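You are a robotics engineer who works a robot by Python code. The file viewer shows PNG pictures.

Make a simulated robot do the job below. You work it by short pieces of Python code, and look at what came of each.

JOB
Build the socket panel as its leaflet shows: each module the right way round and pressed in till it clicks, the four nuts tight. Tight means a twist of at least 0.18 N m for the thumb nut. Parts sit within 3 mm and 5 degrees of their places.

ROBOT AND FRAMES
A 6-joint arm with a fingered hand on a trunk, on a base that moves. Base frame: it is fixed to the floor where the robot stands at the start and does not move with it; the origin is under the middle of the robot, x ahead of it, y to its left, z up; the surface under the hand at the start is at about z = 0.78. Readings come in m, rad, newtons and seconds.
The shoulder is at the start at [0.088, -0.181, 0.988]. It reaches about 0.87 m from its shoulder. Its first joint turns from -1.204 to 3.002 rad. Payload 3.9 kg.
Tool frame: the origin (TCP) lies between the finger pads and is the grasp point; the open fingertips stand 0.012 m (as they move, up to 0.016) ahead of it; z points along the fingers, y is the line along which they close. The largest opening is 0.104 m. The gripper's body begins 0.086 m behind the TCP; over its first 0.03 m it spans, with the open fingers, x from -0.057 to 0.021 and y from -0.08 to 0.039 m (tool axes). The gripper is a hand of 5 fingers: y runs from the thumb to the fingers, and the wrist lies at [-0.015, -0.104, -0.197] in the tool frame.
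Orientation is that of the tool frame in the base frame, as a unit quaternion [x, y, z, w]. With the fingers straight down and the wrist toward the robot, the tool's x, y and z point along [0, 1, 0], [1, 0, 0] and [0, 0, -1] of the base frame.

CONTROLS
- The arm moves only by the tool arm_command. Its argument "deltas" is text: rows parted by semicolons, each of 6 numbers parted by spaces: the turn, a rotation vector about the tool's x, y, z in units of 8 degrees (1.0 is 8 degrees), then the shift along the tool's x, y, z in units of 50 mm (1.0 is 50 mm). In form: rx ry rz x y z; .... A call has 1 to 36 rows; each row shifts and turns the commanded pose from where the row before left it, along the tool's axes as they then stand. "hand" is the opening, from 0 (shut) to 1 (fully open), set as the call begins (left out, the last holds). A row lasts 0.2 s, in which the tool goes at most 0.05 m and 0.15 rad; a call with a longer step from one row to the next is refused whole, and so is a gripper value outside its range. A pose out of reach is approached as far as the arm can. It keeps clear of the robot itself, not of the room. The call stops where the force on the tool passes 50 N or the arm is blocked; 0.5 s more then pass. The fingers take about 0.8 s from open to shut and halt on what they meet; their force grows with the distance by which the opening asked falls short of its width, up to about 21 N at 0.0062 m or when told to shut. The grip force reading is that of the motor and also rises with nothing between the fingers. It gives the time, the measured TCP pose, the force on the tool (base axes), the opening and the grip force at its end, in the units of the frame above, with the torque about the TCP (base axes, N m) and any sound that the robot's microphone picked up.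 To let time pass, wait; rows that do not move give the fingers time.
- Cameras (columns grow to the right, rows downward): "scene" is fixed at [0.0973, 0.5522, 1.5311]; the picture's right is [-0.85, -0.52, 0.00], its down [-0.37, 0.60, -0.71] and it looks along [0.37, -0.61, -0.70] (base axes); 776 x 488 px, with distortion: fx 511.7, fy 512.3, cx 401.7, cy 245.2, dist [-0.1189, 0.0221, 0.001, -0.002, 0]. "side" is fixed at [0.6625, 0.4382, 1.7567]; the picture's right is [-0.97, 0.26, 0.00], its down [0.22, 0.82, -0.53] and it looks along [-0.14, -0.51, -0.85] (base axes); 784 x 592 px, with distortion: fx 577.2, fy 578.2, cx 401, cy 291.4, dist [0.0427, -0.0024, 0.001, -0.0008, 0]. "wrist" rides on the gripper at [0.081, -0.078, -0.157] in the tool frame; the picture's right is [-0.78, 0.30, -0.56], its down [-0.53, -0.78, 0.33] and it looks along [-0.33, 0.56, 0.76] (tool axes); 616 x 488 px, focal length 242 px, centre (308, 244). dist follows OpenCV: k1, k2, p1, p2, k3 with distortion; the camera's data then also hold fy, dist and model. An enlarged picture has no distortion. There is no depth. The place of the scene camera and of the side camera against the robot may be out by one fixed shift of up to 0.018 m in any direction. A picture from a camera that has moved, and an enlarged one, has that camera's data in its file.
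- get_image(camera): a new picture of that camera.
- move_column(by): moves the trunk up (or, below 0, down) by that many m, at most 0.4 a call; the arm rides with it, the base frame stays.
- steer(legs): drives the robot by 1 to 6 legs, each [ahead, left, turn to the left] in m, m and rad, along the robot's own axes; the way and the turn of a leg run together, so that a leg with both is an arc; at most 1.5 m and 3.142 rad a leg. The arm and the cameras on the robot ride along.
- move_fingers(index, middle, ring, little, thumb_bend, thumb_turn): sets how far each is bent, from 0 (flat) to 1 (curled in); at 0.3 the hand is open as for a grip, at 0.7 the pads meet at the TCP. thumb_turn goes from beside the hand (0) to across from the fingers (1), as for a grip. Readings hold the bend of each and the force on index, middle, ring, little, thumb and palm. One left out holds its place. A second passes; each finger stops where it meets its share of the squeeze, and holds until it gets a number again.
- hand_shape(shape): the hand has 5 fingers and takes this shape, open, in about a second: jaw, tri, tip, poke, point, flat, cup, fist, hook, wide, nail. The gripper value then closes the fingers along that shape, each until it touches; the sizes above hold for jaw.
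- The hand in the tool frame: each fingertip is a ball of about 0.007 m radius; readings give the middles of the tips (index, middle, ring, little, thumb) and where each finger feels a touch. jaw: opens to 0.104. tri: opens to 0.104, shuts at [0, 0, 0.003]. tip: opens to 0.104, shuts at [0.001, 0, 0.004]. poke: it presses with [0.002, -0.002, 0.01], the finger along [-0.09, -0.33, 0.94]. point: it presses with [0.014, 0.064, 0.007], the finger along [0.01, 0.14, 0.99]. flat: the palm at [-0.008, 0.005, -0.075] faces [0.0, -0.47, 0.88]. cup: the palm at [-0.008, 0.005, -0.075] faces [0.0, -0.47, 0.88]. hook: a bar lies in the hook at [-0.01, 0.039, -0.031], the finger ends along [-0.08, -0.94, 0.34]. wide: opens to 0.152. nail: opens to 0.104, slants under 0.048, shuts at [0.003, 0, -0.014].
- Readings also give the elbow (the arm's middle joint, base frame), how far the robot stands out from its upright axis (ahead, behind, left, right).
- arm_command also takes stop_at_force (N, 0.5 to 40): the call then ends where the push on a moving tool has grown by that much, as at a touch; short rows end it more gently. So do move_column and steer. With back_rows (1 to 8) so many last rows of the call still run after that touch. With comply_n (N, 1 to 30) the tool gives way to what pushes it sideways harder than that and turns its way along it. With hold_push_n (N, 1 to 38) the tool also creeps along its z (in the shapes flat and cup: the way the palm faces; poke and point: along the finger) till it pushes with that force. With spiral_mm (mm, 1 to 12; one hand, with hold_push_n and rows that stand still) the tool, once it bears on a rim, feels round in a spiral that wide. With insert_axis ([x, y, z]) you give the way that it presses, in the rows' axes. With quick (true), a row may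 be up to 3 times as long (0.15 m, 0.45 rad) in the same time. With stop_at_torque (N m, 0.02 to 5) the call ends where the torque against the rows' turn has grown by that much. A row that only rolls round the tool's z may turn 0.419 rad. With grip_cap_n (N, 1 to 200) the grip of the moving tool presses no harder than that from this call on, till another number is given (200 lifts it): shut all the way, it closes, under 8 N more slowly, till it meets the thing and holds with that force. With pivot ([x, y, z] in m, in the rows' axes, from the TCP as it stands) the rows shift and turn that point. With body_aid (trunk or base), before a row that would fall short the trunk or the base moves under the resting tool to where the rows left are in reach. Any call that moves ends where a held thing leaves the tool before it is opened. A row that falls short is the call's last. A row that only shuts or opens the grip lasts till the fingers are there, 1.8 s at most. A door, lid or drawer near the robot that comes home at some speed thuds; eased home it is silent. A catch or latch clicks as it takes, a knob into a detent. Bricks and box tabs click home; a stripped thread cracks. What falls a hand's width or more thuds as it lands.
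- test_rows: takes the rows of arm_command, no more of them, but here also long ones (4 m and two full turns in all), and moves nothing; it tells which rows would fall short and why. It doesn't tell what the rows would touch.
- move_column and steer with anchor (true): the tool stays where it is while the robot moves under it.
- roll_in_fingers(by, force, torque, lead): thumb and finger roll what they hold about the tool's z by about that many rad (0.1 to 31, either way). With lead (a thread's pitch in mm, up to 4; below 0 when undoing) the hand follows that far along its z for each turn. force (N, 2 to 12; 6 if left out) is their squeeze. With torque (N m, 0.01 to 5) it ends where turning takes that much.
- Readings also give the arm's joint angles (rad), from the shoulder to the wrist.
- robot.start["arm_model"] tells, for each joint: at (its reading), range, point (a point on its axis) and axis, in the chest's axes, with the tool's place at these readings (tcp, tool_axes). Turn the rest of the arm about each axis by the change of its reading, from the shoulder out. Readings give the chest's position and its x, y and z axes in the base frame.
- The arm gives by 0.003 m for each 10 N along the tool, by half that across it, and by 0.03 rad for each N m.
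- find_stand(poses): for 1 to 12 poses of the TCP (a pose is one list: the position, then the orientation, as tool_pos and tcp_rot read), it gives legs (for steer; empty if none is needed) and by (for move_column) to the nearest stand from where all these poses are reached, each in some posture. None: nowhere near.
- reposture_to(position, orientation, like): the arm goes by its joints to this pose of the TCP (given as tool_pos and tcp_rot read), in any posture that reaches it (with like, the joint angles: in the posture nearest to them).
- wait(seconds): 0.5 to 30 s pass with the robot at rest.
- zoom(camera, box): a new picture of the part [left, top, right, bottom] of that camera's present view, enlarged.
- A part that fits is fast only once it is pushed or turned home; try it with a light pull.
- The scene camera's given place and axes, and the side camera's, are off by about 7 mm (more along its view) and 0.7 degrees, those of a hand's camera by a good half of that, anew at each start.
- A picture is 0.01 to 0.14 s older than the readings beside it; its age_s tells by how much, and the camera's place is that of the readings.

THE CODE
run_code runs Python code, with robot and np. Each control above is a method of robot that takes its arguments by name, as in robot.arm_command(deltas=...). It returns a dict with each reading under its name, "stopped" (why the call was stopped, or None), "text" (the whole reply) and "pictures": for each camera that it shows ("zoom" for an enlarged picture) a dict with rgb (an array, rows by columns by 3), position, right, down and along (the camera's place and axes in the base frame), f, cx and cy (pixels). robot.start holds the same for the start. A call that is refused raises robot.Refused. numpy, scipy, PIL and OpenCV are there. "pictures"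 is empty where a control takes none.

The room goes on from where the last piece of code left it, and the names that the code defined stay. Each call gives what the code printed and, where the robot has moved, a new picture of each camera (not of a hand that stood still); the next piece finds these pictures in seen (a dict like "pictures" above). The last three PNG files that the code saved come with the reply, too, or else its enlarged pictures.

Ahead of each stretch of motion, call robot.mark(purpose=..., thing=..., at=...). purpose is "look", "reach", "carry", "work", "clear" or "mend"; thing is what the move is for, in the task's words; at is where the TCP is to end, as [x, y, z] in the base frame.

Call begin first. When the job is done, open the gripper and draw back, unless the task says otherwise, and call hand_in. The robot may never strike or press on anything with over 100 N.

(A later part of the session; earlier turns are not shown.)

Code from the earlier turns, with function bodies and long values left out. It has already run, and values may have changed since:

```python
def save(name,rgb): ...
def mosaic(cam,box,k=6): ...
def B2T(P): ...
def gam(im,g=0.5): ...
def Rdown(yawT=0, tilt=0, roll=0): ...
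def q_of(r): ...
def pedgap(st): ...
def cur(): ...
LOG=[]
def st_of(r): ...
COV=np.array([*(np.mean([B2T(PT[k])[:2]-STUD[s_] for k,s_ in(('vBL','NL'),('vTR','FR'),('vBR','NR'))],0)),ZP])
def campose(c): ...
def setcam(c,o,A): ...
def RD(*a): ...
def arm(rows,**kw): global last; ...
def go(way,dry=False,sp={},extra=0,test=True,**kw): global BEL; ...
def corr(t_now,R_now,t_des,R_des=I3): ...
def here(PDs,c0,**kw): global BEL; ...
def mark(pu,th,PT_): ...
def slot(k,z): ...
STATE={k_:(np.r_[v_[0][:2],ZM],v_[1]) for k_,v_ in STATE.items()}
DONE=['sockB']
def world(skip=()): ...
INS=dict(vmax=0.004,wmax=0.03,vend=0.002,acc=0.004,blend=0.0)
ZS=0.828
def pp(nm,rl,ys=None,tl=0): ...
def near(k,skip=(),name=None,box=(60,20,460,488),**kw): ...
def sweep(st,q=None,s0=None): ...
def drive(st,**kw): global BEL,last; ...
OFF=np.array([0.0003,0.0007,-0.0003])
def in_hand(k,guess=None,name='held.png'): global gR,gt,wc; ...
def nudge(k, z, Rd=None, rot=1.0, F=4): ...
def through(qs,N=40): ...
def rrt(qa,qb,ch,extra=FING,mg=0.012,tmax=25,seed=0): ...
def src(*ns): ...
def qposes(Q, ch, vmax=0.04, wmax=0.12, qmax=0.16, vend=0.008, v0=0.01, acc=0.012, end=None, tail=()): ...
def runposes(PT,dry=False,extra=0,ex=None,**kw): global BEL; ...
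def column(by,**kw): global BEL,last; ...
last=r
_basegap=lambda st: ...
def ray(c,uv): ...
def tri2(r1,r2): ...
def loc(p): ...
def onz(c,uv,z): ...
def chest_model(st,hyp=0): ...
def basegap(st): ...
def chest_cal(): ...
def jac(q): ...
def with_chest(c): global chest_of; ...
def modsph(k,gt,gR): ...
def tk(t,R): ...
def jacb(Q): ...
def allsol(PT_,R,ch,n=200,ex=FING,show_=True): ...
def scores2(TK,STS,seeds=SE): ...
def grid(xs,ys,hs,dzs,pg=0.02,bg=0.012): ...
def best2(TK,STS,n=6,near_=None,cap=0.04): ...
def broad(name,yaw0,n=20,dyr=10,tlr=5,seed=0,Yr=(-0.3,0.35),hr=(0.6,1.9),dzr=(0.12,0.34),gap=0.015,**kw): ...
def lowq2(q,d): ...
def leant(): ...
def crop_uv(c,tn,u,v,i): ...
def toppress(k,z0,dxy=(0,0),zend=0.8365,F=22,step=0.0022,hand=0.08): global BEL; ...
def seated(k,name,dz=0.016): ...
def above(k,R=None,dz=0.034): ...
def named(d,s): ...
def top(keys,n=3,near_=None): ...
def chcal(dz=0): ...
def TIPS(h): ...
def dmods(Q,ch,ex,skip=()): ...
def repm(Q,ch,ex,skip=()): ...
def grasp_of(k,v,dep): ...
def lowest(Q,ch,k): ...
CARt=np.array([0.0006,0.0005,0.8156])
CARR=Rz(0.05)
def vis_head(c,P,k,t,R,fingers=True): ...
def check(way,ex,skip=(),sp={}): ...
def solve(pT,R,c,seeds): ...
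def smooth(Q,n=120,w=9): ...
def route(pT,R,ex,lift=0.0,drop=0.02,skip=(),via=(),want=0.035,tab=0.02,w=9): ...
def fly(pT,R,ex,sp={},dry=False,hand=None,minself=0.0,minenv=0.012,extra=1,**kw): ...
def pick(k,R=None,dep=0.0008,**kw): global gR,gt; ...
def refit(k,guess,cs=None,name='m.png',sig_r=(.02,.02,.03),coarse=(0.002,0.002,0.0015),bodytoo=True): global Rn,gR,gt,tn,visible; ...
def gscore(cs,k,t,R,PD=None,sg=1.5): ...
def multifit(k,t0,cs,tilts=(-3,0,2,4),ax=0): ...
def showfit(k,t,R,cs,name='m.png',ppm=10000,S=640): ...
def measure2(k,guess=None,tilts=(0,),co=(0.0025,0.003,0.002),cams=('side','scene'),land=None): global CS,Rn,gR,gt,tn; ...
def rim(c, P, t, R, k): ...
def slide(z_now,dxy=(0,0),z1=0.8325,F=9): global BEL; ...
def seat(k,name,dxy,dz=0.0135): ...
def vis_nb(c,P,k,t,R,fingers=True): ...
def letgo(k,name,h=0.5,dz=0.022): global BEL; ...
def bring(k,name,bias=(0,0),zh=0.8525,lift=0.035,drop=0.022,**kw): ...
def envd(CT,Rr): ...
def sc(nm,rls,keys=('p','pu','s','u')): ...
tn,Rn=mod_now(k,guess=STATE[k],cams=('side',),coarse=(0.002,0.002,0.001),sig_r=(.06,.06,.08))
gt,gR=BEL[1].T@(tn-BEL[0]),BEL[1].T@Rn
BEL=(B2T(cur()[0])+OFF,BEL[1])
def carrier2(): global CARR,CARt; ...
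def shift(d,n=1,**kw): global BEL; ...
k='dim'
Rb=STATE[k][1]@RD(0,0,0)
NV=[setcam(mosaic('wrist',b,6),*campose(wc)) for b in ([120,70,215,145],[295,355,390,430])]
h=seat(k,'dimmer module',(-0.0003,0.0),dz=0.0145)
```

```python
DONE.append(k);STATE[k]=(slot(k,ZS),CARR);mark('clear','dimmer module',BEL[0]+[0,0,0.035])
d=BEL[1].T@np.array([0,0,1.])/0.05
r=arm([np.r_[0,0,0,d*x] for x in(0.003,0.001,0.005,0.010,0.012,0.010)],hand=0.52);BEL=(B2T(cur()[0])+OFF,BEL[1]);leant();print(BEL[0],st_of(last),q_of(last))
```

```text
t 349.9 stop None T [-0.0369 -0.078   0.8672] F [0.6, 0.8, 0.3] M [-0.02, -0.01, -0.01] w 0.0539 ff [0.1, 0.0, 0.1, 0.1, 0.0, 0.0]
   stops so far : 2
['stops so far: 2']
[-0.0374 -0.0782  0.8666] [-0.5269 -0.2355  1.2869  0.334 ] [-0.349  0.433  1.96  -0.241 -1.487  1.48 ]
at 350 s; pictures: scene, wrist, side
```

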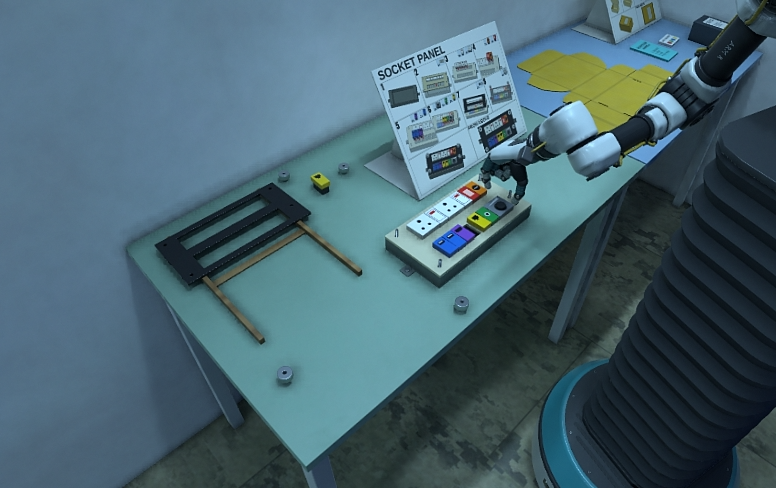

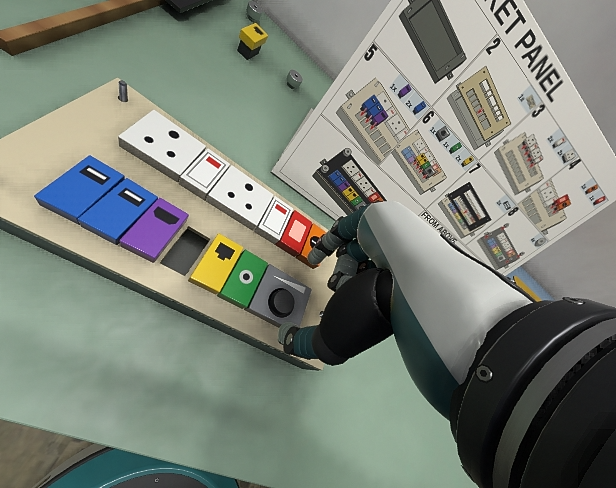

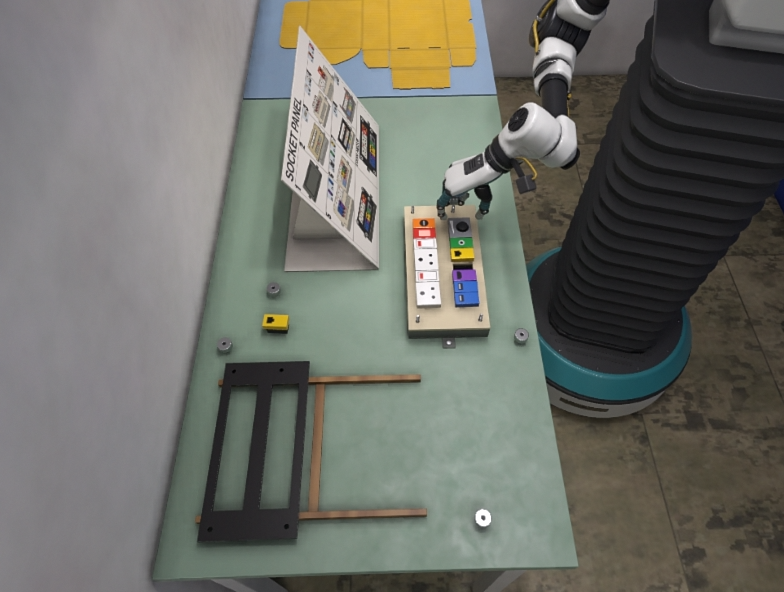

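```python
import time
for i,r_ in enumerate(LOG[:22]): print(i,round(r_['time'],1) if 'time' in r_ else '',r_['shape'],r_['width'],r_['finger forces'],B2T(np.array(r_['tool_pos'])).round(4),np.round(r_['wrist_force'],1))
t0=time.time()
TKy=named(pp('yel1',0),'y')
TKc={'cp':((COV[0],COV[1],0.80),Rdown(0,0,0)),'cu':((COV[0],COV[1],0.86),Rdown(0,0,0))}
TKs={'cs':((0,0,0.84),Rdown(0,0,0)),'csu':((0,0,0.87),Rdown(0,0,0))}
STS=grid(np.arange(-0.48,-0.33,0.02),np.arange(-0.22,0.12,0.03),[1.1,1.25,1.4,1.57,1.7],[0.25,0.30,0.334]);print(len(STS))
S_,QQ=scores2({**TKy,**TKc,**TKs},STS);print(time.time()-t0)
def top(keys,n=5):
    m=np.min([S_[q] for q in keys],0)
    for i in np.argsort(-m)[:n]: print(STS[i].round(3),m[i].round(3),{q:float(S_[q][i].round(3)) for q in S_})
    print()
top(list(TKy));top(list(TKc));top(list(TKs));top([*TKy,*TKc]);top([*TKc,*TKs]);top(list(S_))
```

```text
0  tri 0.1022 [0.0, 0.0, 0.1, 0.1, 0.0, 0.0] [0.11   0.3456 0.797 ] [ 0.1  0.6 -0.2]
1  tri 0.0845 [8.8, 7.1, 0.0, 0.0, 16.0, 0.0] [0.1102 0.3455 0.7967] [ 0.7 -0.5  0.2]
2  tri 0.0837 [12.3, 10.0, 0.1, 0.0, 22.4, 0.0] [0.1113 0.3448 0.8183] [ 0.5 -0.4 -1.3]
3  tri 0.0836 [12.0, 10.2, 0.0, 0.0, 22.0, 0.0] [-0.0165  0.1069  0.8631] [ 0.2 -0.5 -1.7]
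4  tri 0.0849 [11.5, 9.4, 0.1, 0.0, 21.0, 0.0] [-0.0322 -0.      0.8439] [ 0.6 -0.5 -1.4]
5  tri 0.0841 [10.9, 9.5, 0.0, 0.0, 22.1, 0.1] [-0.0302 -0.0019  0.8172] [-1.9 -0.1  0.4]
6  tri 0.0985 [0.0, 0.0, 0.1, 0.1, 0.2, 0.1] [-0.0288 -0.0019  0.8155] [-0.7  0.1  0.2]
7  tri 0.0985 [0.0, 0.0, 0.0, 0.1, 0.0, 0.1] [-0.029  -0.0017  0.8508] [0.1 0.2 0.6]
8  tri 0.0639 [0.0, 0.0, 0.0, 0.0, 0.0, 0.1] [0.1442 0.0842 0.84  ] [ 0.1  0.1 -0.2]
9  tri 0.0639 [0.1, 0.0, 0.0, 0.0, 0.1, 0.0] [0.1446 0.0842 0.8112] [-0.4  0.   0.5]
10  tri 0.0375 [10.7, 10.3, 0.0, 0.1, 20.8, 0.1] [0.1446 0.0841 0.8111] [-0.2  0.6 -0.6]
11  tri 0.0371 [10.7, 9.9, 0.0, 0.1, 20.8, 0.0] [ 0.0359 -0.0012  0.8475] [ 0.  -0.6 -0.4]
12  tri 0.0371 [10.6, 10.2, 0.1, 0.0, 20.9, 0.0] [ 0.0351 -0.0001  0.8337] [ 0.5 -0.5 -1.1]
13  tri 0.037 [11.0, 11.0, 0.0, 0.0, 21.3, 0.0] [ 0.0377 -0.0005  0.8286] [ 0.3 -0.6  1.1]
14  tri 0.0372 [17.4, 15.0, 0.0, 0.0, 36.8, 0.0] [0.0367 0.001  0.8304] [-0.3 -4.5 28.7]
15  tri 0.037 [12.5, 11.3, 0.0, 0.0, 21.7, 0.1] [0.0368 0.0007 0.8307] [ 0.  -0.5  4. ]
16  tri 0.0524 [0.0, 0.0, 0.0, 0.0, 0.1, 0.0] [ 0.0351 -0.0007  0.8309] [-1.6  0.2  0.2]
17  tri 0.0524 [0.0, 0.0, 0.0, 0.1, 0.1, 0.1] [ 0.0352 -0.0017  0.8486] [ 0.4  0.9 -0.4]
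18  tri 0.0102 [0.0, 0.1, 0.1, 0.0, 0.0, 0.1] [ 0.0356 -0.0013  0.8478] [-0.3 -0.5  0. ]
19  tri 0.0108 [2.8, 0.1, 0.0, 0.0, 17.3, 0.0] [ 0.036  -0.0002  0.8438] [-1.6 -3.1 19.1]
20  tri 0.0111 [0.0, 0.1, 0.0, 0.1, 0.0, 0.1] [ 0.0359 -0.0025  0.8565] [ 0.1 -0.2 -0.1]
21  tri 0.0613 [0.1, 0.0, 0.0, 0.0, 0.0, 0.0] [0.2399 0.1161 0.8371] [0.9 0.9 0.8]
864
5.2357017993927
[-0.4   -0.19   1.7    0.334] 0.041 {'yp': 0.041, 'ypu': 0.044, 'ys': 0.056, 'yu': 0.041, 'cp': -1.0, 'cu': -1.0, 'cs': 0.055, 'csu': 0.038}
[-0.44  -0.04   1.25   0.334] 0.039 {'yp': 0.042, 'ypu': 0.056, 'ys': 0.057, 'yu': 0.039, 'cp': -1.0, 'cu': -1.0, 'cs': 0.053, 'csu': 0.039}
[-0.42  -0.13   1.57   0.334] 0.039 {'yp': 0.045, 'ypu': 0.048, 'ys': 0.058, 'yu': 0.039, 'cp': -1.0, 'cu': -1.0, 'cs': 0.044, 'csu': 0.036}
[-0.44  -0.07   1.4    0.334] 0.037 {'yp': 0.043, 'ypu': 0.052, 'ys': 0.053, 'yu': 0.037, 'cp': -1.0, 'cu': -1.0, 'cs': 0.04, 'csu': 0.031}
[-0.42  -0.16   1.7    0.334] 0.037 {'yp': 0.039, 'ypu': 0.041, 'ys': 0.053, 'yu': 0.037, 'cp': -1.0, 'cu': -1.0, 'cs': 0.033, 'csu': 0.02}

[-0.4   0.11  1.4   0.3 ] 0.057 {'yp': -1.0, 'ypu': -1.0, 'ys': -1.0, 'yu': -1.0, 'cp': 0.057, 'cu': 0.059, 'cs': -1.0, 'csu': -1.0}
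[-0.4   0.08  1.4   0.25] 0.055 {'yp': -1.0, 'ypu': -1.0, 'ys': -1.0, 'yu': -1.0, 'cp': 0.059, 'cu': 0.055, 'cs': -1.0, 'csu': -1.0}
[-0.42  0.11  1.25  0.25] 0.055 {'yp': -1.0, 'ypu': -1.0, 'ys': -1.0, 'yu': -1.0, 'cp': 0.055, 'cu': 0.062, 'cs': -1.0, 'csu': -1.0}
[-0.4   0.05  1.4   0.25] 0.054 {'yp': -1.0, 'ypu': -1.0, 'ys': -1.0, 'yu': -1.0, 'cp': 0.054, 'cu': 0.058, 'cs': -1.0, 'csu': -1.0}
[-0.38   0.08   1.57   0.334] 0.052 {'yp': -1.0, 'ypu': -1.0, 'ys': -1.0, 'yu': -1.0, 'cp': 0.054, 'cu': 0.052, 'cs': -1.0, 'csu': -1.0}

[-0.48  -0.1    1.1    0.334] 0.069 {'yp': -1.0, 'ypu': -1.0, 'ys': 0.019, 'yu': 0.023, 'cp': -1.0, 'cu': -1.0, 'cs': 0.069, 'csu': 0.07}
[-0.48  -0.16   1.25   0.334] 0.068 {'yp': -1.0, 'ypu': -1.0, 'ys': 0.035, 'yu': 0.042, 'cp': -1.0, 'cu': -1.0, 'cs': 0.082, 'csu': 0.068}
[-0.48  -0.13   1.25   0.334] 0.066 {'yp': -1.0, 'ypu': -1.0, 'ys': 0.052, 'yu': 0.061, 'cp': -1.0, 'cu': -1.0, 'cs': 0.079, 'csu': 0.066}
[-0.48  -0.19   1.25   0.334] 0.066 {'yp': -1.0, 'ypu': -1.0, 'ys': 0.021, 'yu': 0.025, 'cp': -1.0, 'cu': -1.0, 'cs': 0.066, 'csu': 0.067}
[-0.46  -0.16   1.25   0.334] 0.063 {'yp': -1.0, 'ypu': -1.0, 'ys': 0.013, 'yu': 0.016, 'cp': -1.0, 'cu': -1.0, 'cs': 0.063, 'csu': 0.067}

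[-0.48 -0.22  1.1   0.25] -1.0 {'yp': -1.0, 'ypu': -1.0, 'ys': -0.048, 'yu': -0.05, 'cp': -1.0, 'cu': -1.0, 'cs': -0.004, 'csu': -0.003}
[-0.48 -0.22  1.1   0.3 ] -1.0 {'yp': -1.0, 'ypu': -1.0, 'ys': -0.044, 'yu': -0.047, 'cp': -1.0, 'cu': -1.0, 'cs': -0.005, 'csu': -0.004}
[-0.48  -0.22   1.1    0.334] -1.0 {'yp': -1.0, 'ypu': -1.0, 'ys': -0.041, 'yu': -0.044, 'cp': -1.0, 'cu': -1.0, 'cs': -0.006, 'csu': -0.005}
[-0.48 -0.22  1.25  0.25] -1.0 {'yp': -1.0, 'ypu': -1.0, 'ys': 0.015, 'yu': 0.018, 'cp': -1.0, 'cu': -1.0, 'cs': 0.042, 'csu': 0.028}
[-0.48 -0.22  1.25  0.3 ] -1.0 {'yp': -1.0, 'ypu': -1.0, 'ys': 0.011, 'yu': 0.013, 'cp': -1.0, 'cu': -1.0, 'cs': 0.056, 'csu': 0.051}

[-0.48 -0.22  1.1   0.25] -1.0 {'yp': -1.0, 'ypu': -1.0, 'ys': -0.048, 'yu': -0.05, 'cp': -1.0, 'cu': -1.0, 'cs': -0.004, 'csu': -0.003}
[-0.48 -0.22  1.1   0.3 ] -1.0 {'yp': -1.0, 'ypu': -1.0, 'ys': -0.044, 'yu': -0.047, 'cp': -1.0, 'cu': -1.0, 'cs': -0.005, 'csu': -0.004}
[-0.48  -0.22   1.1    0.334] -1.0 {'yp': -1.0, 'ypu': -1.0, 'ys': -0.041, 'yu': -0.044, 'cp': -1.0, 'cu': -1.0, 'cs': -0.006, 'csu': -0.005}
[-0.48 -0.22  1.25  0.25] -1.0 {'yp': -1.0, 'ypu': -1.0, 'ys': 0.015, 'yu': 0.018, 'cp': -1.0, 'cu': -1.0, 'cs': 0.042, 'csu': 0.028}
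[-0.48 -0.22  1.25  0.3 ] -1.0 {'yp': -1.0, 'ypu': -1.0, 'ys': 0.011, 'yu': 0.013, 'cp': -1.0, 'cu': -1.0, 'cs': 0.056, 'csu': 0.051}

[-0.48 -0.22  1.1   0.25] -1.0 {'yp': -1.0, 'ypu': -1.0, 'ys': -0.048, 'yu': -0.05, 'cp': -1.0, 'cu': -1.0, 'cs': -0.004, 'csu': -0.003}
[-0.48 -0.22  1.1   0.3 ] -1.0 {'yp': -1.0, 'ypu': -1.0, 'ys': -0.044, 'yu': -0.047, 'cp': -1.0, 'cu': -1.0, 'cs': -0.005, 'csu': -0.004}
[-0.48  -0.22   1.1    0.334] -1.0 {'yp': -1.0, 'ypu': -1.0, 'ys': -0.041, 'yu': -0.044, 'cp': -1.0, 'cu': -1.0, 'cs': -0.006, 'csu': -0.005}
[-0.48 -0.22  1.25  0.25] -1.0 {'yp': -1.0, 'ypu': -1.0, 'ys': 0.015, 'yu': 0.018, 'cp': -1.0, 'cu': -1.0, 'cs': 0.042, 'csu': 0.028}
[-0.48 -0.22  1.25  0.3 ] -1.0 {'yp': -1.0, 'ypu': -1.0, 'ys': 0.011, 'yu': 0.013, 'cp': -1.0, 'cu': -1.0, 'cs': 0.056, 'csu': 0.051}
at 350 s; pictures: none, as the robot has not moved
```

```python
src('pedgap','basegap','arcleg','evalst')
STS=grid(np.arange(-0.47,-0.40,0.01),np.arange(-0.14,0.02,0.02),[1.2,1.25,1.287,1.35,1.4,1.45],[0.334]);print(len(STS))
st,qq=best2(TKy,STS,8);print(qq)
for s_ in [st,(-0.44,-0.04,1.25,0.334)]: print(s_,pedgap(s_).min(),basegap(s_).min());sweep(s_)
```

```text
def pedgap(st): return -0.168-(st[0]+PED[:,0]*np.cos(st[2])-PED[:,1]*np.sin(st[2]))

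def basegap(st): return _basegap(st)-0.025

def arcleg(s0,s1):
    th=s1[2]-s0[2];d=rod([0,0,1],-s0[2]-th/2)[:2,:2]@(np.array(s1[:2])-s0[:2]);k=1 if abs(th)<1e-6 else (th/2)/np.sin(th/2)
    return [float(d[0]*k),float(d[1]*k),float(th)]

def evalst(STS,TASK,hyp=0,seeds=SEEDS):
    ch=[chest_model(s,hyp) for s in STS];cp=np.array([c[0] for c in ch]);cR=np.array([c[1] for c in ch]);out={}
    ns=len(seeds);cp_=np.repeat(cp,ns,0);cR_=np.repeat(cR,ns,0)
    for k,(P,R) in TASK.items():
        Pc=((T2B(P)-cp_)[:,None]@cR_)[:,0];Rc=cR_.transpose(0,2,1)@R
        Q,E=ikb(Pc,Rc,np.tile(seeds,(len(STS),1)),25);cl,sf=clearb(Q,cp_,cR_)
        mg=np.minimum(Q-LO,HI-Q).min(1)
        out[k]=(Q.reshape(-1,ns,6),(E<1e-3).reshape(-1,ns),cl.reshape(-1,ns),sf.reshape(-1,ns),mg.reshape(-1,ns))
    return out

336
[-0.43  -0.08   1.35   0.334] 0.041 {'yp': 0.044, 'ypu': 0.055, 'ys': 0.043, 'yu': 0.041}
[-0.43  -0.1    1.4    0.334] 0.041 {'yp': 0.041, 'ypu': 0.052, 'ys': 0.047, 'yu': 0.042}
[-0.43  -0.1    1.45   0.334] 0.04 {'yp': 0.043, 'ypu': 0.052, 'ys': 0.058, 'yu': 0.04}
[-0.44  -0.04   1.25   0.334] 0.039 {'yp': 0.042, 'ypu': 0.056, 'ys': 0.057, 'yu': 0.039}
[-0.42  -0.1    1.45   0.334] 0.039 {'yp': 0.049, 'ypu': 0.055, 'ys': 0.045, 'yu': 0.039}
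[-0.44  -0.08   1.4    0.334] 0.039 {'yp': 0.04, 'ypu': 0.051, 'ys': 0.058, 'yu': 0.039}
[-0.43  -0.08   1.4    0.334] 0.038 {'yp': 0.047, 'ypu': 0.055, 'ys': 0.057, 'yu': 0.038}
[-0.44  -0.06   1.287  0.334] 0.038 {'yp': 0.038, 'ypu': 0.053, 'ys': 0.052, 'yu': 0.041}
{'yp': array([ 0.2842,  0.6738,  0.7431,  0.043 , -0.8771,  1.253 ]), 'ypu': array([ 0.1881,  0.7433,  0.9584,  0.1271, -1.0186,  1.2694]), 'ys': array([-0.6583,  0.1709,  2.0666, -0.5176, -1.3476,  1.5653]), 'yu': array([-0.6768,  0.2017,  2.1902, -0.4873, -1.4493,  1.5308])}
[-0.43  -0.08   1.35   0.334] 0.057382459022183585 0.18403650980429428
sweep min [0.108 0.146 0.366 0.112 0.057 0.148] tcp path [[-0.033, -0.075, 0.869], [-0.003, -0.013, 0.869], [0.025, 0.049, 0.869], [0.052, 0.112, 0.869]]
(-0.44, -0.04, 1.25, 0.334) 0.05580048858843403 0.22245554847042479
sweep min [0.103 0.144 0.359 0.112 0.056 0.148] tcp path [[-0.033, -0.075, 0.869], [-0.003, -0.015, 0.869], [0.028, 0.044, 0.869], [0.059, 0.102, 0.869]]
at 350 s; pictures: none, as the robot has not moved
```

```python
k='yel1';mark('reach','yellow module',STATE[k][0]+[0,0,.003])
r=drive((-0.43,-0.085,1.38,0.334));leant();assert r['stopped'] is None
here(world(),CARt,box=(0,20,460,488),sig_r=(.01,)*3,coarse=(0.012,0.012,0.004),name='w.png')
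Rb=STATE[k][1]@RD(0,0,0);pa,Ra=above(k,Rb);fly(pa,Ra,TIPS(0.6),hand=0.6,lift=0.0,drop=0.015,dry=True)
```

```text
sweep min [0.114 0.149 0.371 0.112 0.061 0.148] tcp path [[-0.033, -0.075, 0.869], [-0.005, -0.01, 0.869], [0.022, 0.055, 0.869], [0.046, 0.121, 0.869]]
t 352.3 stop None T [0.0427 0.1139 0.867 ] F [0.9, 0.3, 0.9] M [-0.01, 0.05, 0.0] w 0.0541 ff [0.1, 0.0, 0.0, 0.0, 0.0, 0.1]
stance [-0.4376 -0.0922  1.3819  0.334 ]
['stops so far: 2']
efit shift mm [-0.44 -0.16  0.26] turn deg [-0.06  0.08 -0.05] n [1969] of [2207] med res mm 0.185
tool [0.0423 0.1144 0.8665] off mm [-0.4  0.5 -0.5] rot vs down [ 1.2  -0.09  5.39] roff [-0.04  0.    0.05]
 env 0.076 at 1.00 sph 19 table 0.015 self 0.112 jm 0.52 q2max 0.77 q4min 0.89 |q6|min 1.00 len 0.29
{'sockA': (0.026, 0.03), 'blue1': (0.025, 0.0), 'blue2': (0.039, 0.0), 'yel1': (0.026, 1.0)}
smin 0.063
rows 12 ikerr 0.0000 clear board/wedge/wall/table [0.076 0.153 0.096 0.088] self 0.119 jmargin 0.52 maxdq 0.14 |q6|min 1.00 qend [ 0.21  0.75  0.89  0.12 -1.    1.27]
 env 0.076 at 0.98 sph 19 table 0.015 self 0.112 jm 0.52 q2max 0.77 q4min 0.89 |q6|min 1.00 len 0.29
13 every row is in reach
at 352 s; pictures: scene, wrist, side, w.png
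```

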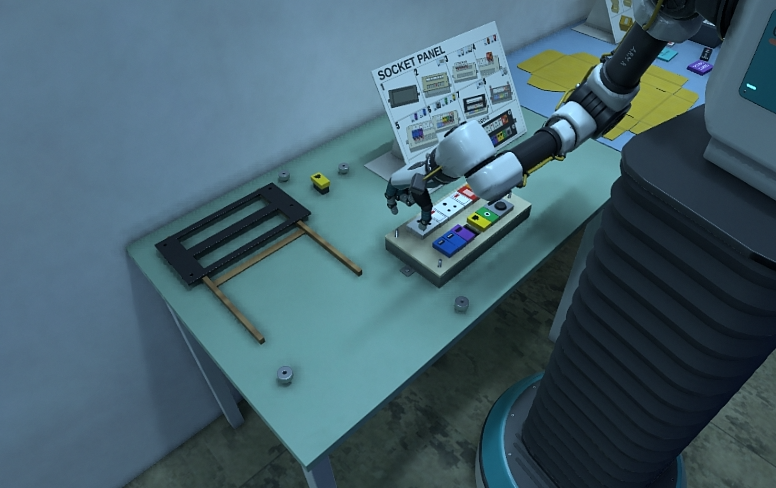

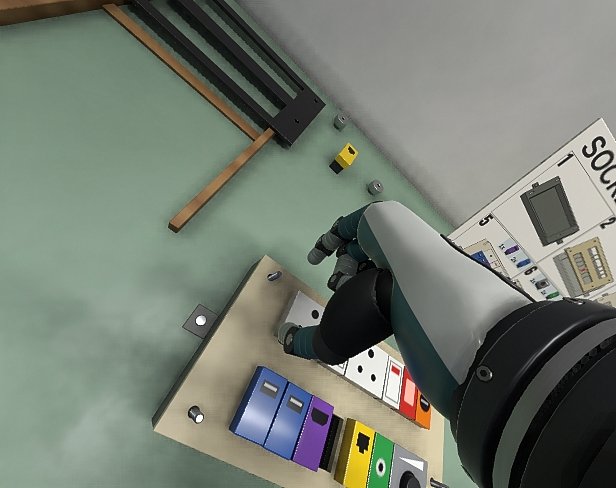

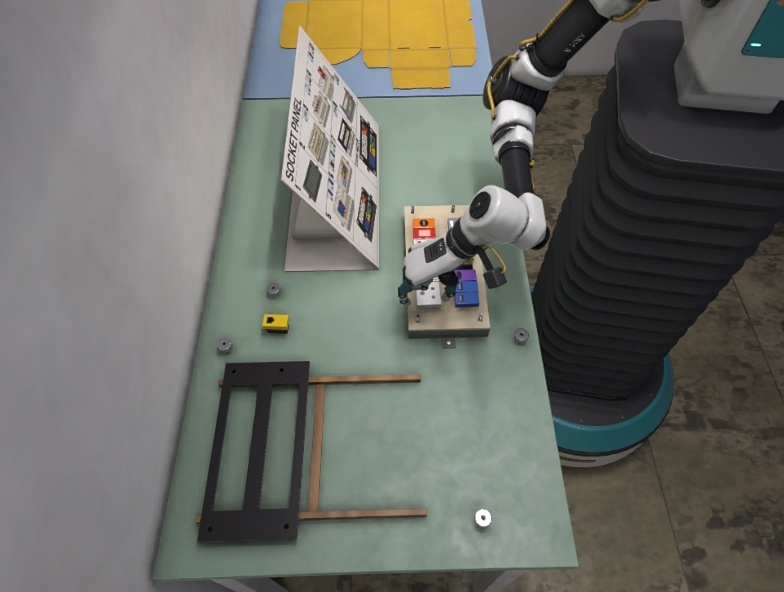

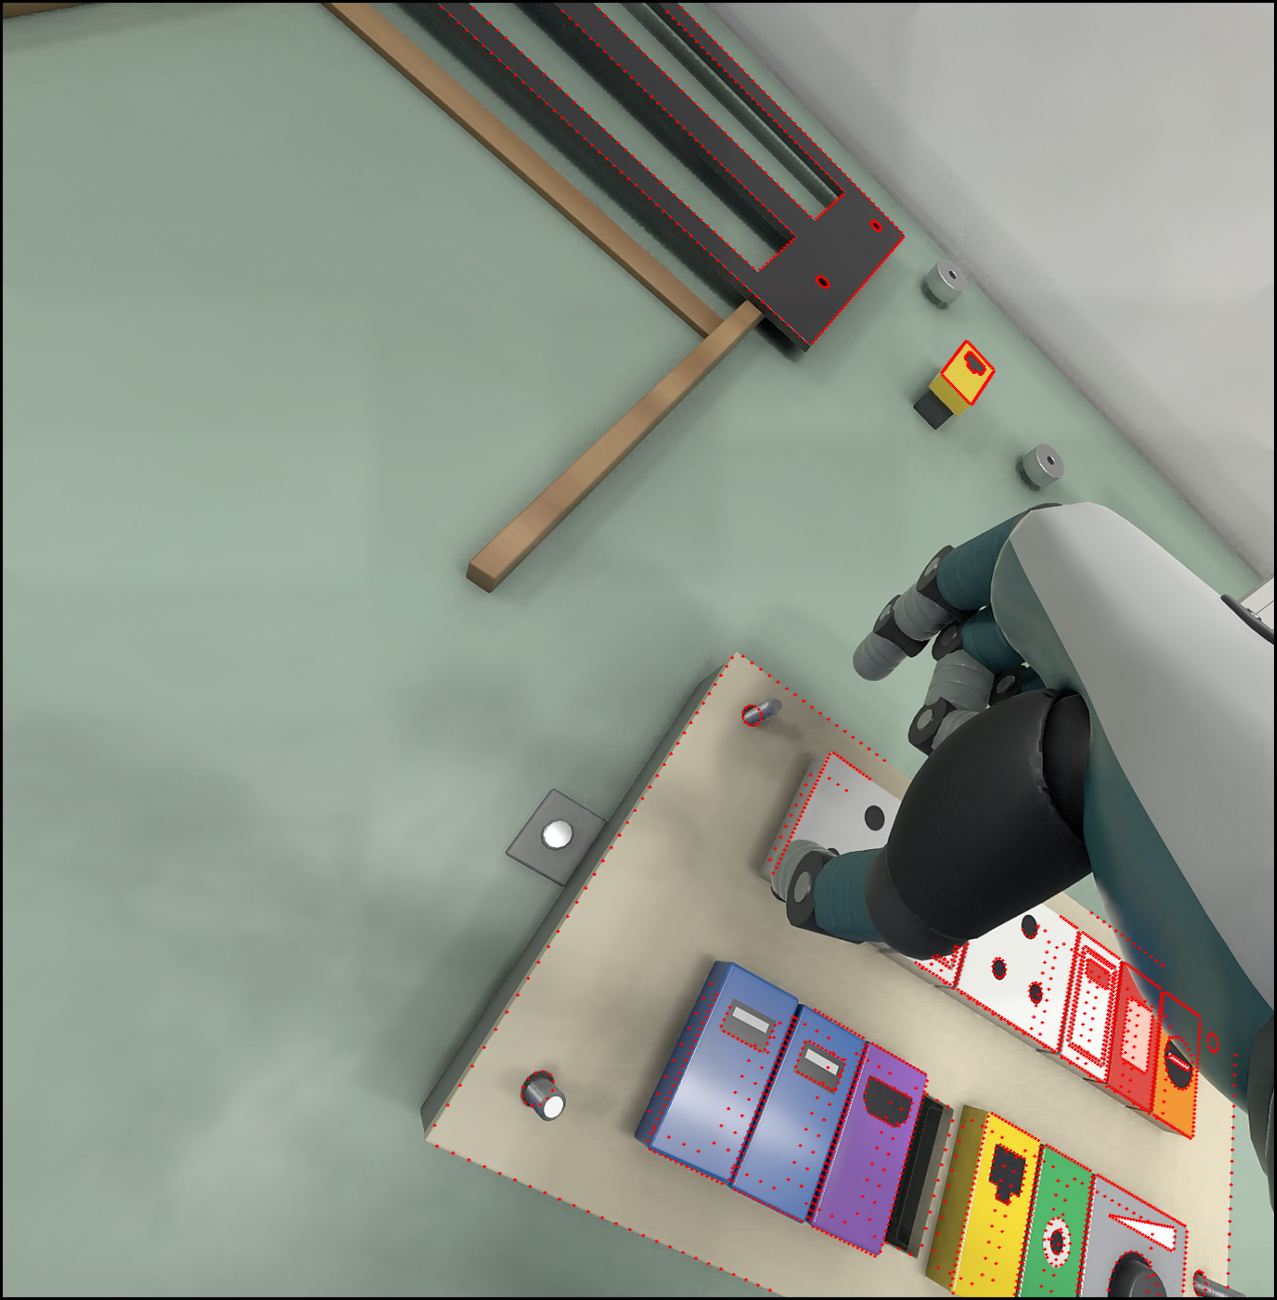

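```python
SV=setcam(mosaic('wrist',[160,385,240,445],6),*campose(wc));save('a.png',gam(SV['rgb'],0.8))
p_=STATE[k][0]+[0,0,0.0027];q_=solve(p_,Rb,chcal(),[np.array([0.21,0.75,0.89,0.12,-1.,1.27])]);print(q_,jacb(q_[None]))
r=fly(pa,Ra,TIPS(0.6),hand=0.6,lift=0.0,drop=0.015);assert r['stopped'] is None
near(k,name='w.png',box=(0,70,460,488))
```

```text
[ 0.3035  0.6893  0.6956  0.0493 -0.8681  1.2535] (array([-2.3241]), array([0.0498]))
 env 0.076 at 1.00 sph 19 table 0.015 self 0.112 jm 0.52 q2max 0.77 q4min 0.89 |q6|min 1.00 len 0.29
{'sockA': (0.026, 0.03), 'blue1': (0.025, 0.0), 'blue2': (0.039, 0.0), 'yel1': (0.026, 1.0)}
smin 0.063
rows 12 ikerr 0.0000 clear board/wedge/wall/table [0.076 0.153 0.096 0.088] self 0.119 jmargin 0.52 maxdq 0.14 |q6|min 1.00 qend [ 0.21  0.75  0.89  0.12 -1.    1.27]
 env 0.076 at 0.98 sph 19 table 0.015 self 0.112 jm 0.52 q2max 0.77 q4min 0.89 |q6|min 1.00 len 0.29
t 355.8 stop None T [0.3212 0.1187 0.8431] F [0.1, -0.2, 0.8] M [0.03, -0.02, -0.01] w 0.0593 ff [0.0, 0.1, 0.0, 0.0, 0.0, 0.0]
   stops so far : 2
   read-bel mm [-1.2 -0.9 -1.9] deg [-0.01  0.16  0.12] q [ 0.19  0.75  0.92  0.13 -1.    1.28]
['stops so far: 2']
efit shift mm [ 0.81 -0.25 -0.94] turn deg [ 0.07 -0.08  0.04] n [578] of [578] med res mm 0.088
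tool [0.3215 0.1191 0.844 ] off mm [0.3 0.4 0.9] rot vs down [-0.06  0.12 -3.95] roff [-0.04 -0.04  0.02]
at 356 s; pictures: scene, wrist, side, a.png, w.png
```

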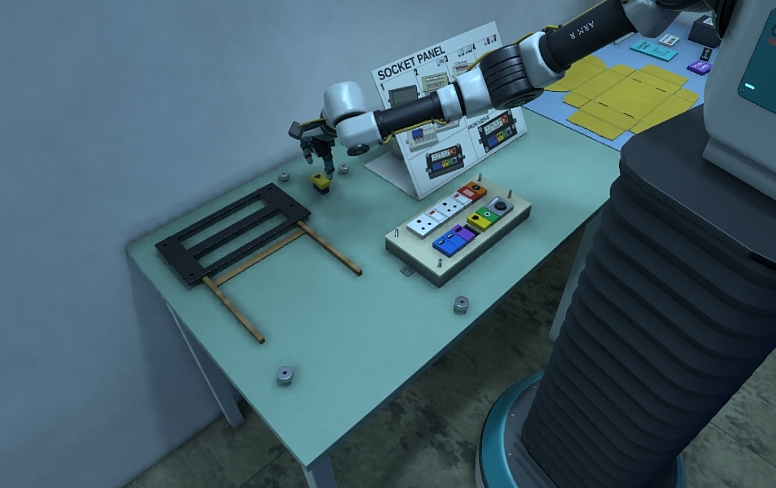

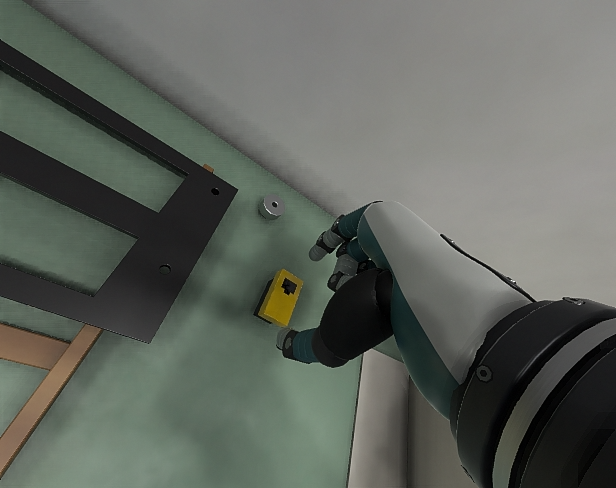

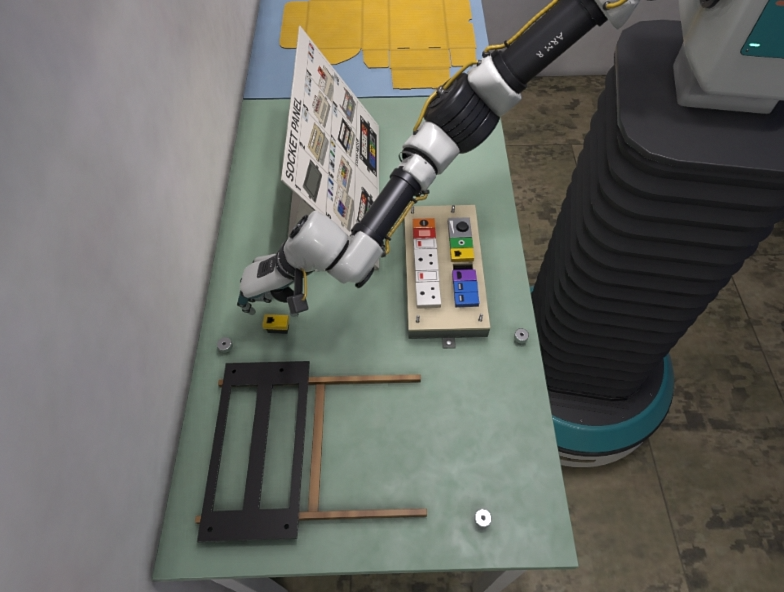

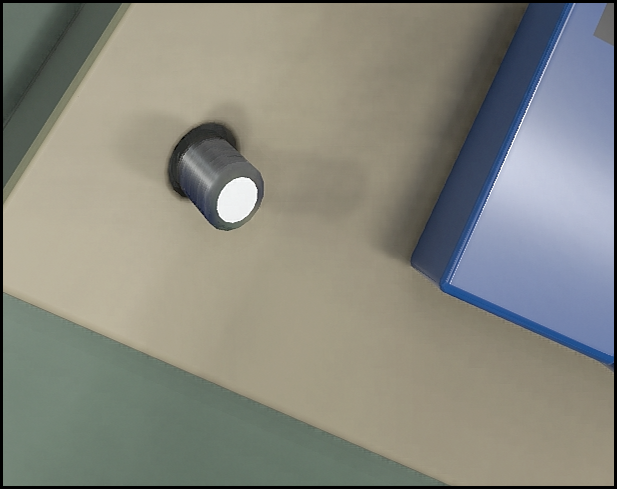

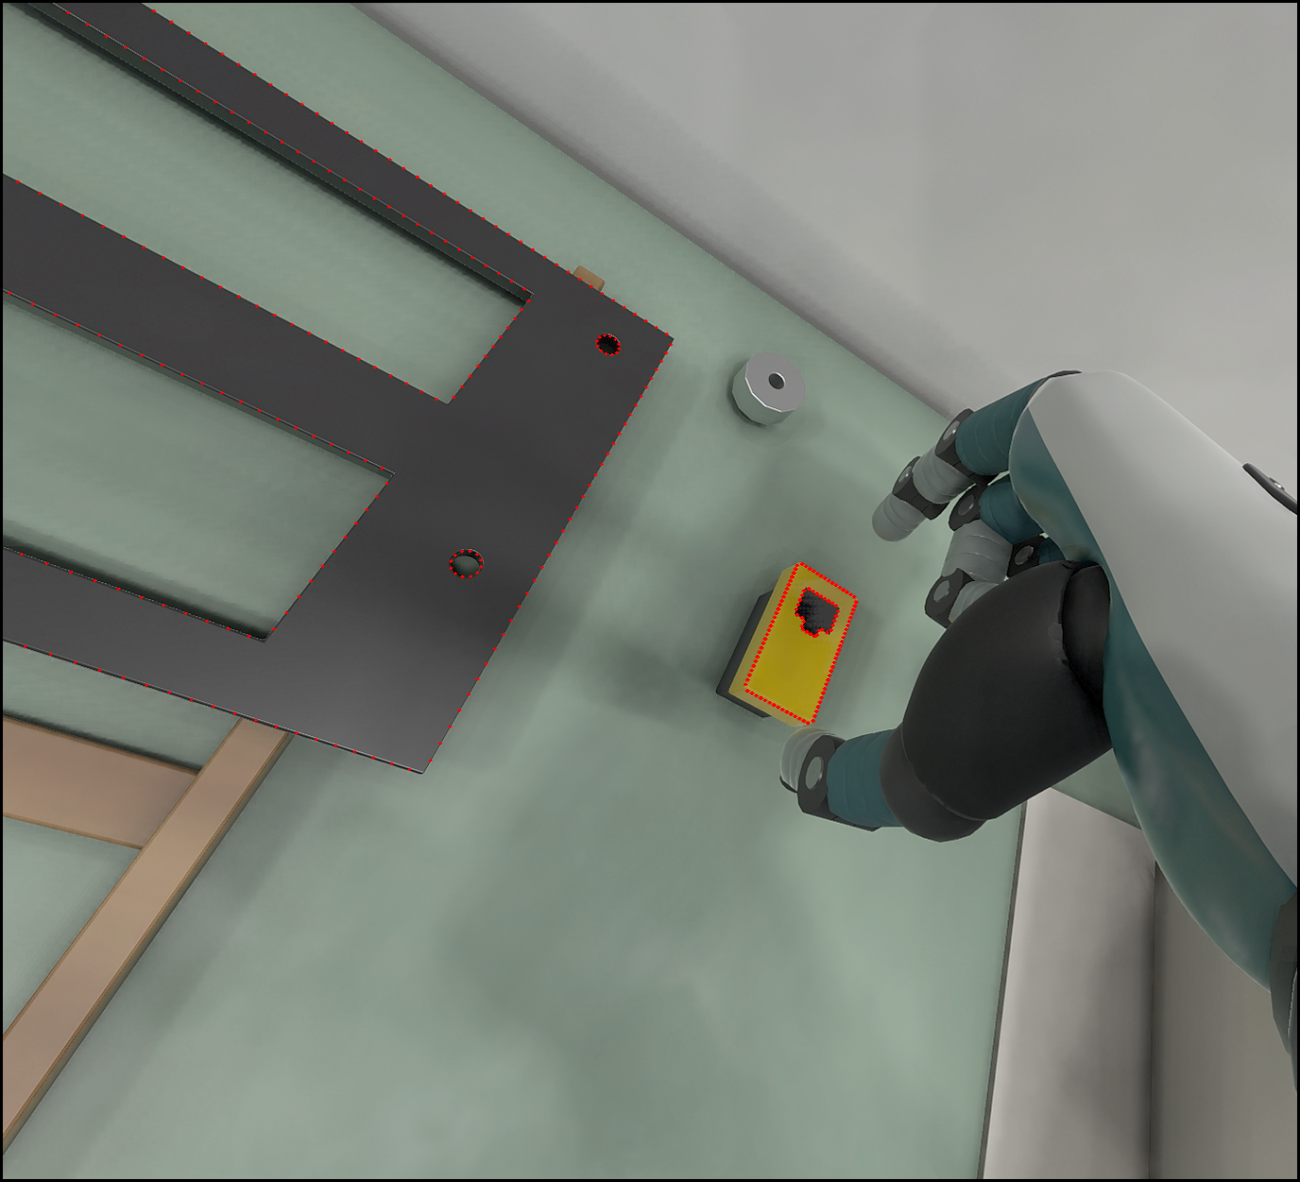

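```python
NV.append(setcam(mosaic('wrist',[225,170,315,240],6),*campose(wc)))
pick(k,R=Rb,dep=0.0005);print(gt)
bring(k,'yellow module',bias=(0,0),zh=0.8635,lift=0.055,drop=0.016)
```

```text
rows 4 ikerr 0.0000 clear board/wedge/wall/table [0.074 0.152 0.096 0.057] self 0.169 jmargin 0.63 maxdq 0.06 |q6|min 0.85 qend [ 0.32  0.68  0.67  0.04 -0.85  1.25]
t 357.1 stop None T [0.323  0.1198 0.8141] F [-0.6, -0.2, -0.1] M [0.03, -0.02, 0.02] w 0.0593 ff [0.0, 0.1, 0.0, 0.1, 0.0, 0.0]
   stops so far : 2
   read-bel mm [1.3 0.1 1.4] deg [-0.01  0.16  0.12]
t 358.5 stop None T [0.3231 0.1195 0.8139] F [-0.3, -0.6, 0.2] M [-0.02, 0.01, 0.02] w 0.0405 ff [16.6, 0.0, 0.1, 0.0, 16.5, 0.0]
   mean force : [-0.28, -0.07, 0.07]
   touch : [[0.0009, 0.0226, 0.0042], None, None, None, [0.0001, -0.0229, 0.0026]]
   stops so far : 2
   tips [[0.0011, 0.0249, 0.0038], [-0.0091, -0.0036, -0.0499], [0.0001, -0.0277, 0.003]] gripF 21.1
[0.     0.     0.0031]
 env 0.055 at 0.49 sph 35 table -0.041 self 0.061 jm 0.27 q2max 0.80 q4min 0.72 |q6|min 0.88 len 0.44
{'sockA': (0.028, 0.73), 'sockB': (0.026, 1.0), 'sw1': (0.027, 0.9), 'blue2': (0.028, 1.0), 'purple': (0.005, 1.0), 'yel2': (0.005, 1.0), 'green': (0.028, 1.0)}
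smin 0.052
rows 16 ikerr 0.0000 clear board/wedge/wall/table [0.055 0.134 0.095 0.068] self 0.061 jmargin 0.27 maxdq 0.18 |q6|min 0.93 qend [-0.67  0.24  2.2  -0.46 -1.5   1.56]
 env 0.055 at 0.43 sph 35 table -0.041 self 0.061 jm 0.27 q2max 0.80 q4min 0.72 |q6|min 0.88 len 0.44
t 362.8 stop None T [-0.0342  0.0157  0.868 ] F [0.2, 0.7, -0.3] M [-0.04, -0.01, -0.04] w 0.0377 ff [20.1, 0.0, 0.1, 0.1, 20.2, 0.1]
   touch : [[0.0017, 0.0219, 0.0041], None, None, None, [0.0001, -0.0231, 0.0031]]
   stops so far : 2
   read-bel mm [1.7 2.7 2.3] deg [-0.04  0.32 -0.29] q [-0.65  0.24  2.19 -0.45 -1.51  1.56]
['stops so far: 2']
efit shift mm [-0.98 -0.63 -0.97] turn deg [-0.02  0.06 -0.12] n [1267] of [1369] med res mm 0.150
tool [-0.0349  0.0159  0.8665] off mm [-0.7  0.2 -1.5] rot vs down [ 0.05  0.1  -0.18] roff [ 0.09 -0.22  0.1 ]
efit shift mm [ 0.62  0.88 -0.4 ] turn deg [ 0.76 -0.01 -0.07] n [137, 137, 131] of [138, 137, 132] med res mm 0.112
module z 0.8630 off slot mm [1.34 3.34] bottom [1.29 3.76] deg [ 0.81  0.09 -0.25] gt [0.0009 0.0006 0.0035]
at 363 s; pictures: scene, wrist, side, m.png
```

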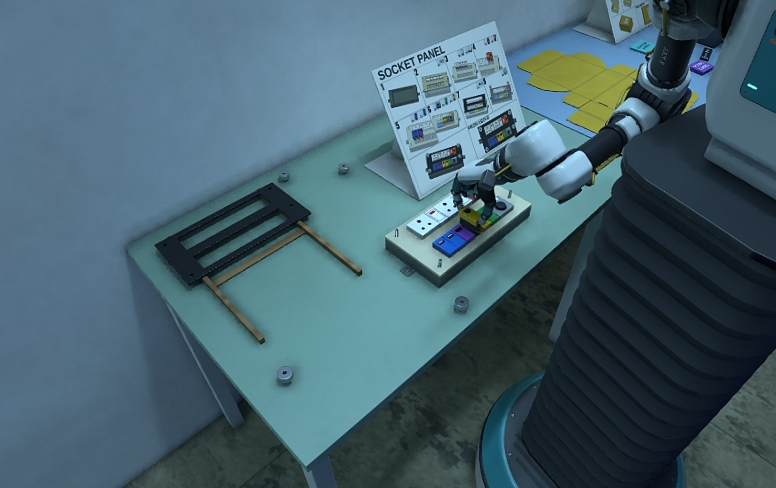

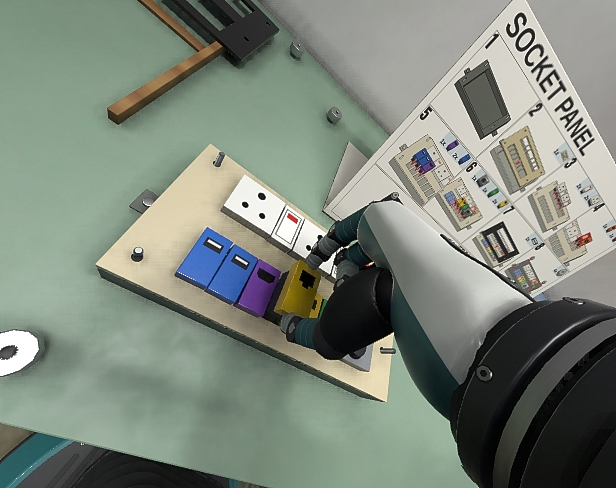

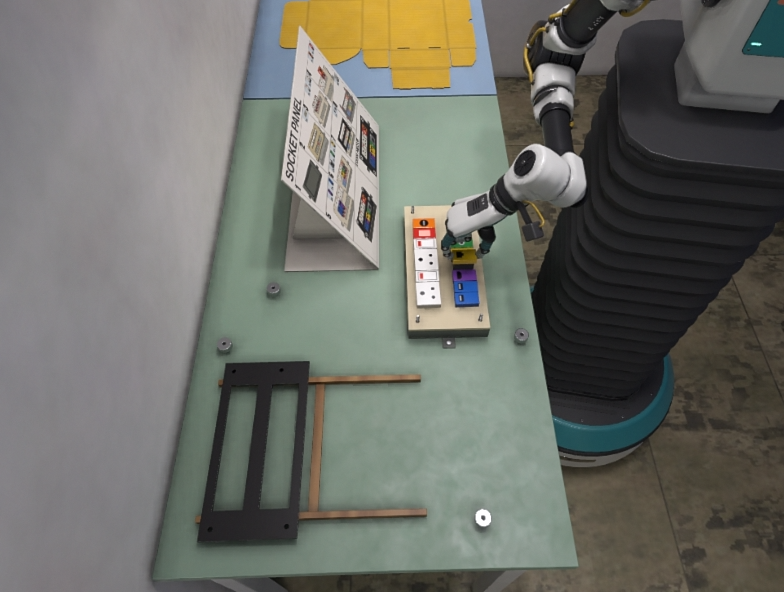

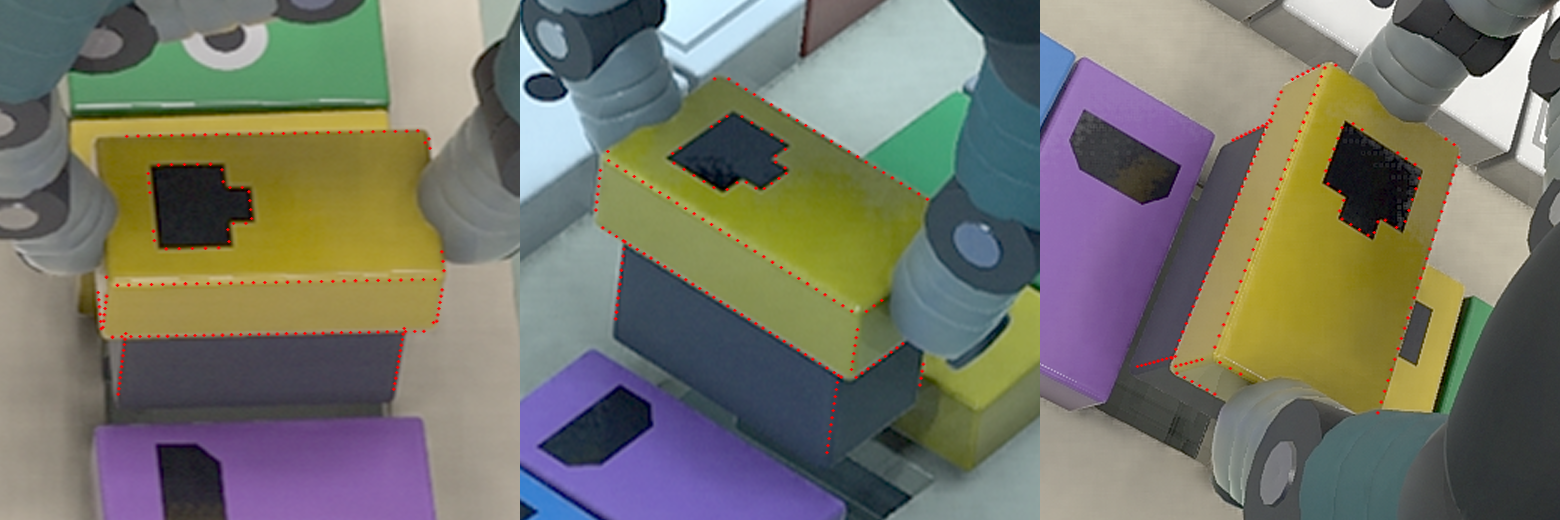

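```python
w1=corr(tn,Rn,slot(k,0.8612)+[0.0003,0.0005,0],CARR);w2=corr(tn,Rn,slot(k,0.8502),CARR)
r=go([w1,w2],sp=INS,stop_at_force=4);leant();measure2(k)
```

```text
rows 4 ikerr 0.0000 clear board/wedge/wall/table [0.155 0.176 0.454 0.097] self 0.058 jmargin 0.34 maxdq 0.01 |q6|min 1.47 qend [-0.64  0.23  2.14 -0.46 -1.47  1.56]
t 364.1 stop None T [-0.0368  0.0124  0.8537] F [1.0, 0.6, 0.2] M [0.0, -0.03, -0.03] w 0.0373 ff [19.3, 0.0, 0.0, 0.0, 19.4, 0.1]
   touch : [[0.002, 0.0223, 0.0042], None, None, None, [0.0019, -0.0229, 0.0034]]
   stops so far : 2
   read-bel mm [-1.3 -0.  -1.5] deg [-0.2  -0.13  0.06]
['stops so far: 2']
efit shift mm [1.15 0.66 0.41] turn deg [ 0.02  0.11 -0.04] n [1211] of [1306] med res mm 0.141
tool [-0.0368  0.0132  0.8535] off mm [-0.   0.8 -0.2] rot vs down [-0.96 -0.22  0.3 ] roff [ 0.01 -0.11  0.17]
efit shift mm [-0.28  0.4   0.05] turn deg [-0.02 -0.42 -0.48] n [128, 125, 127] of [130, 128, 129] med res mm 0.127
module z 0.8500 off slot mm [-0.85  0.98] bottom [-0.51  0.86] deg [-0.22 -0.65 -0.26] gt [0.0013 0.0003 0.0035]
at 364 s; pictures: scene, wrist, side, m.png
```

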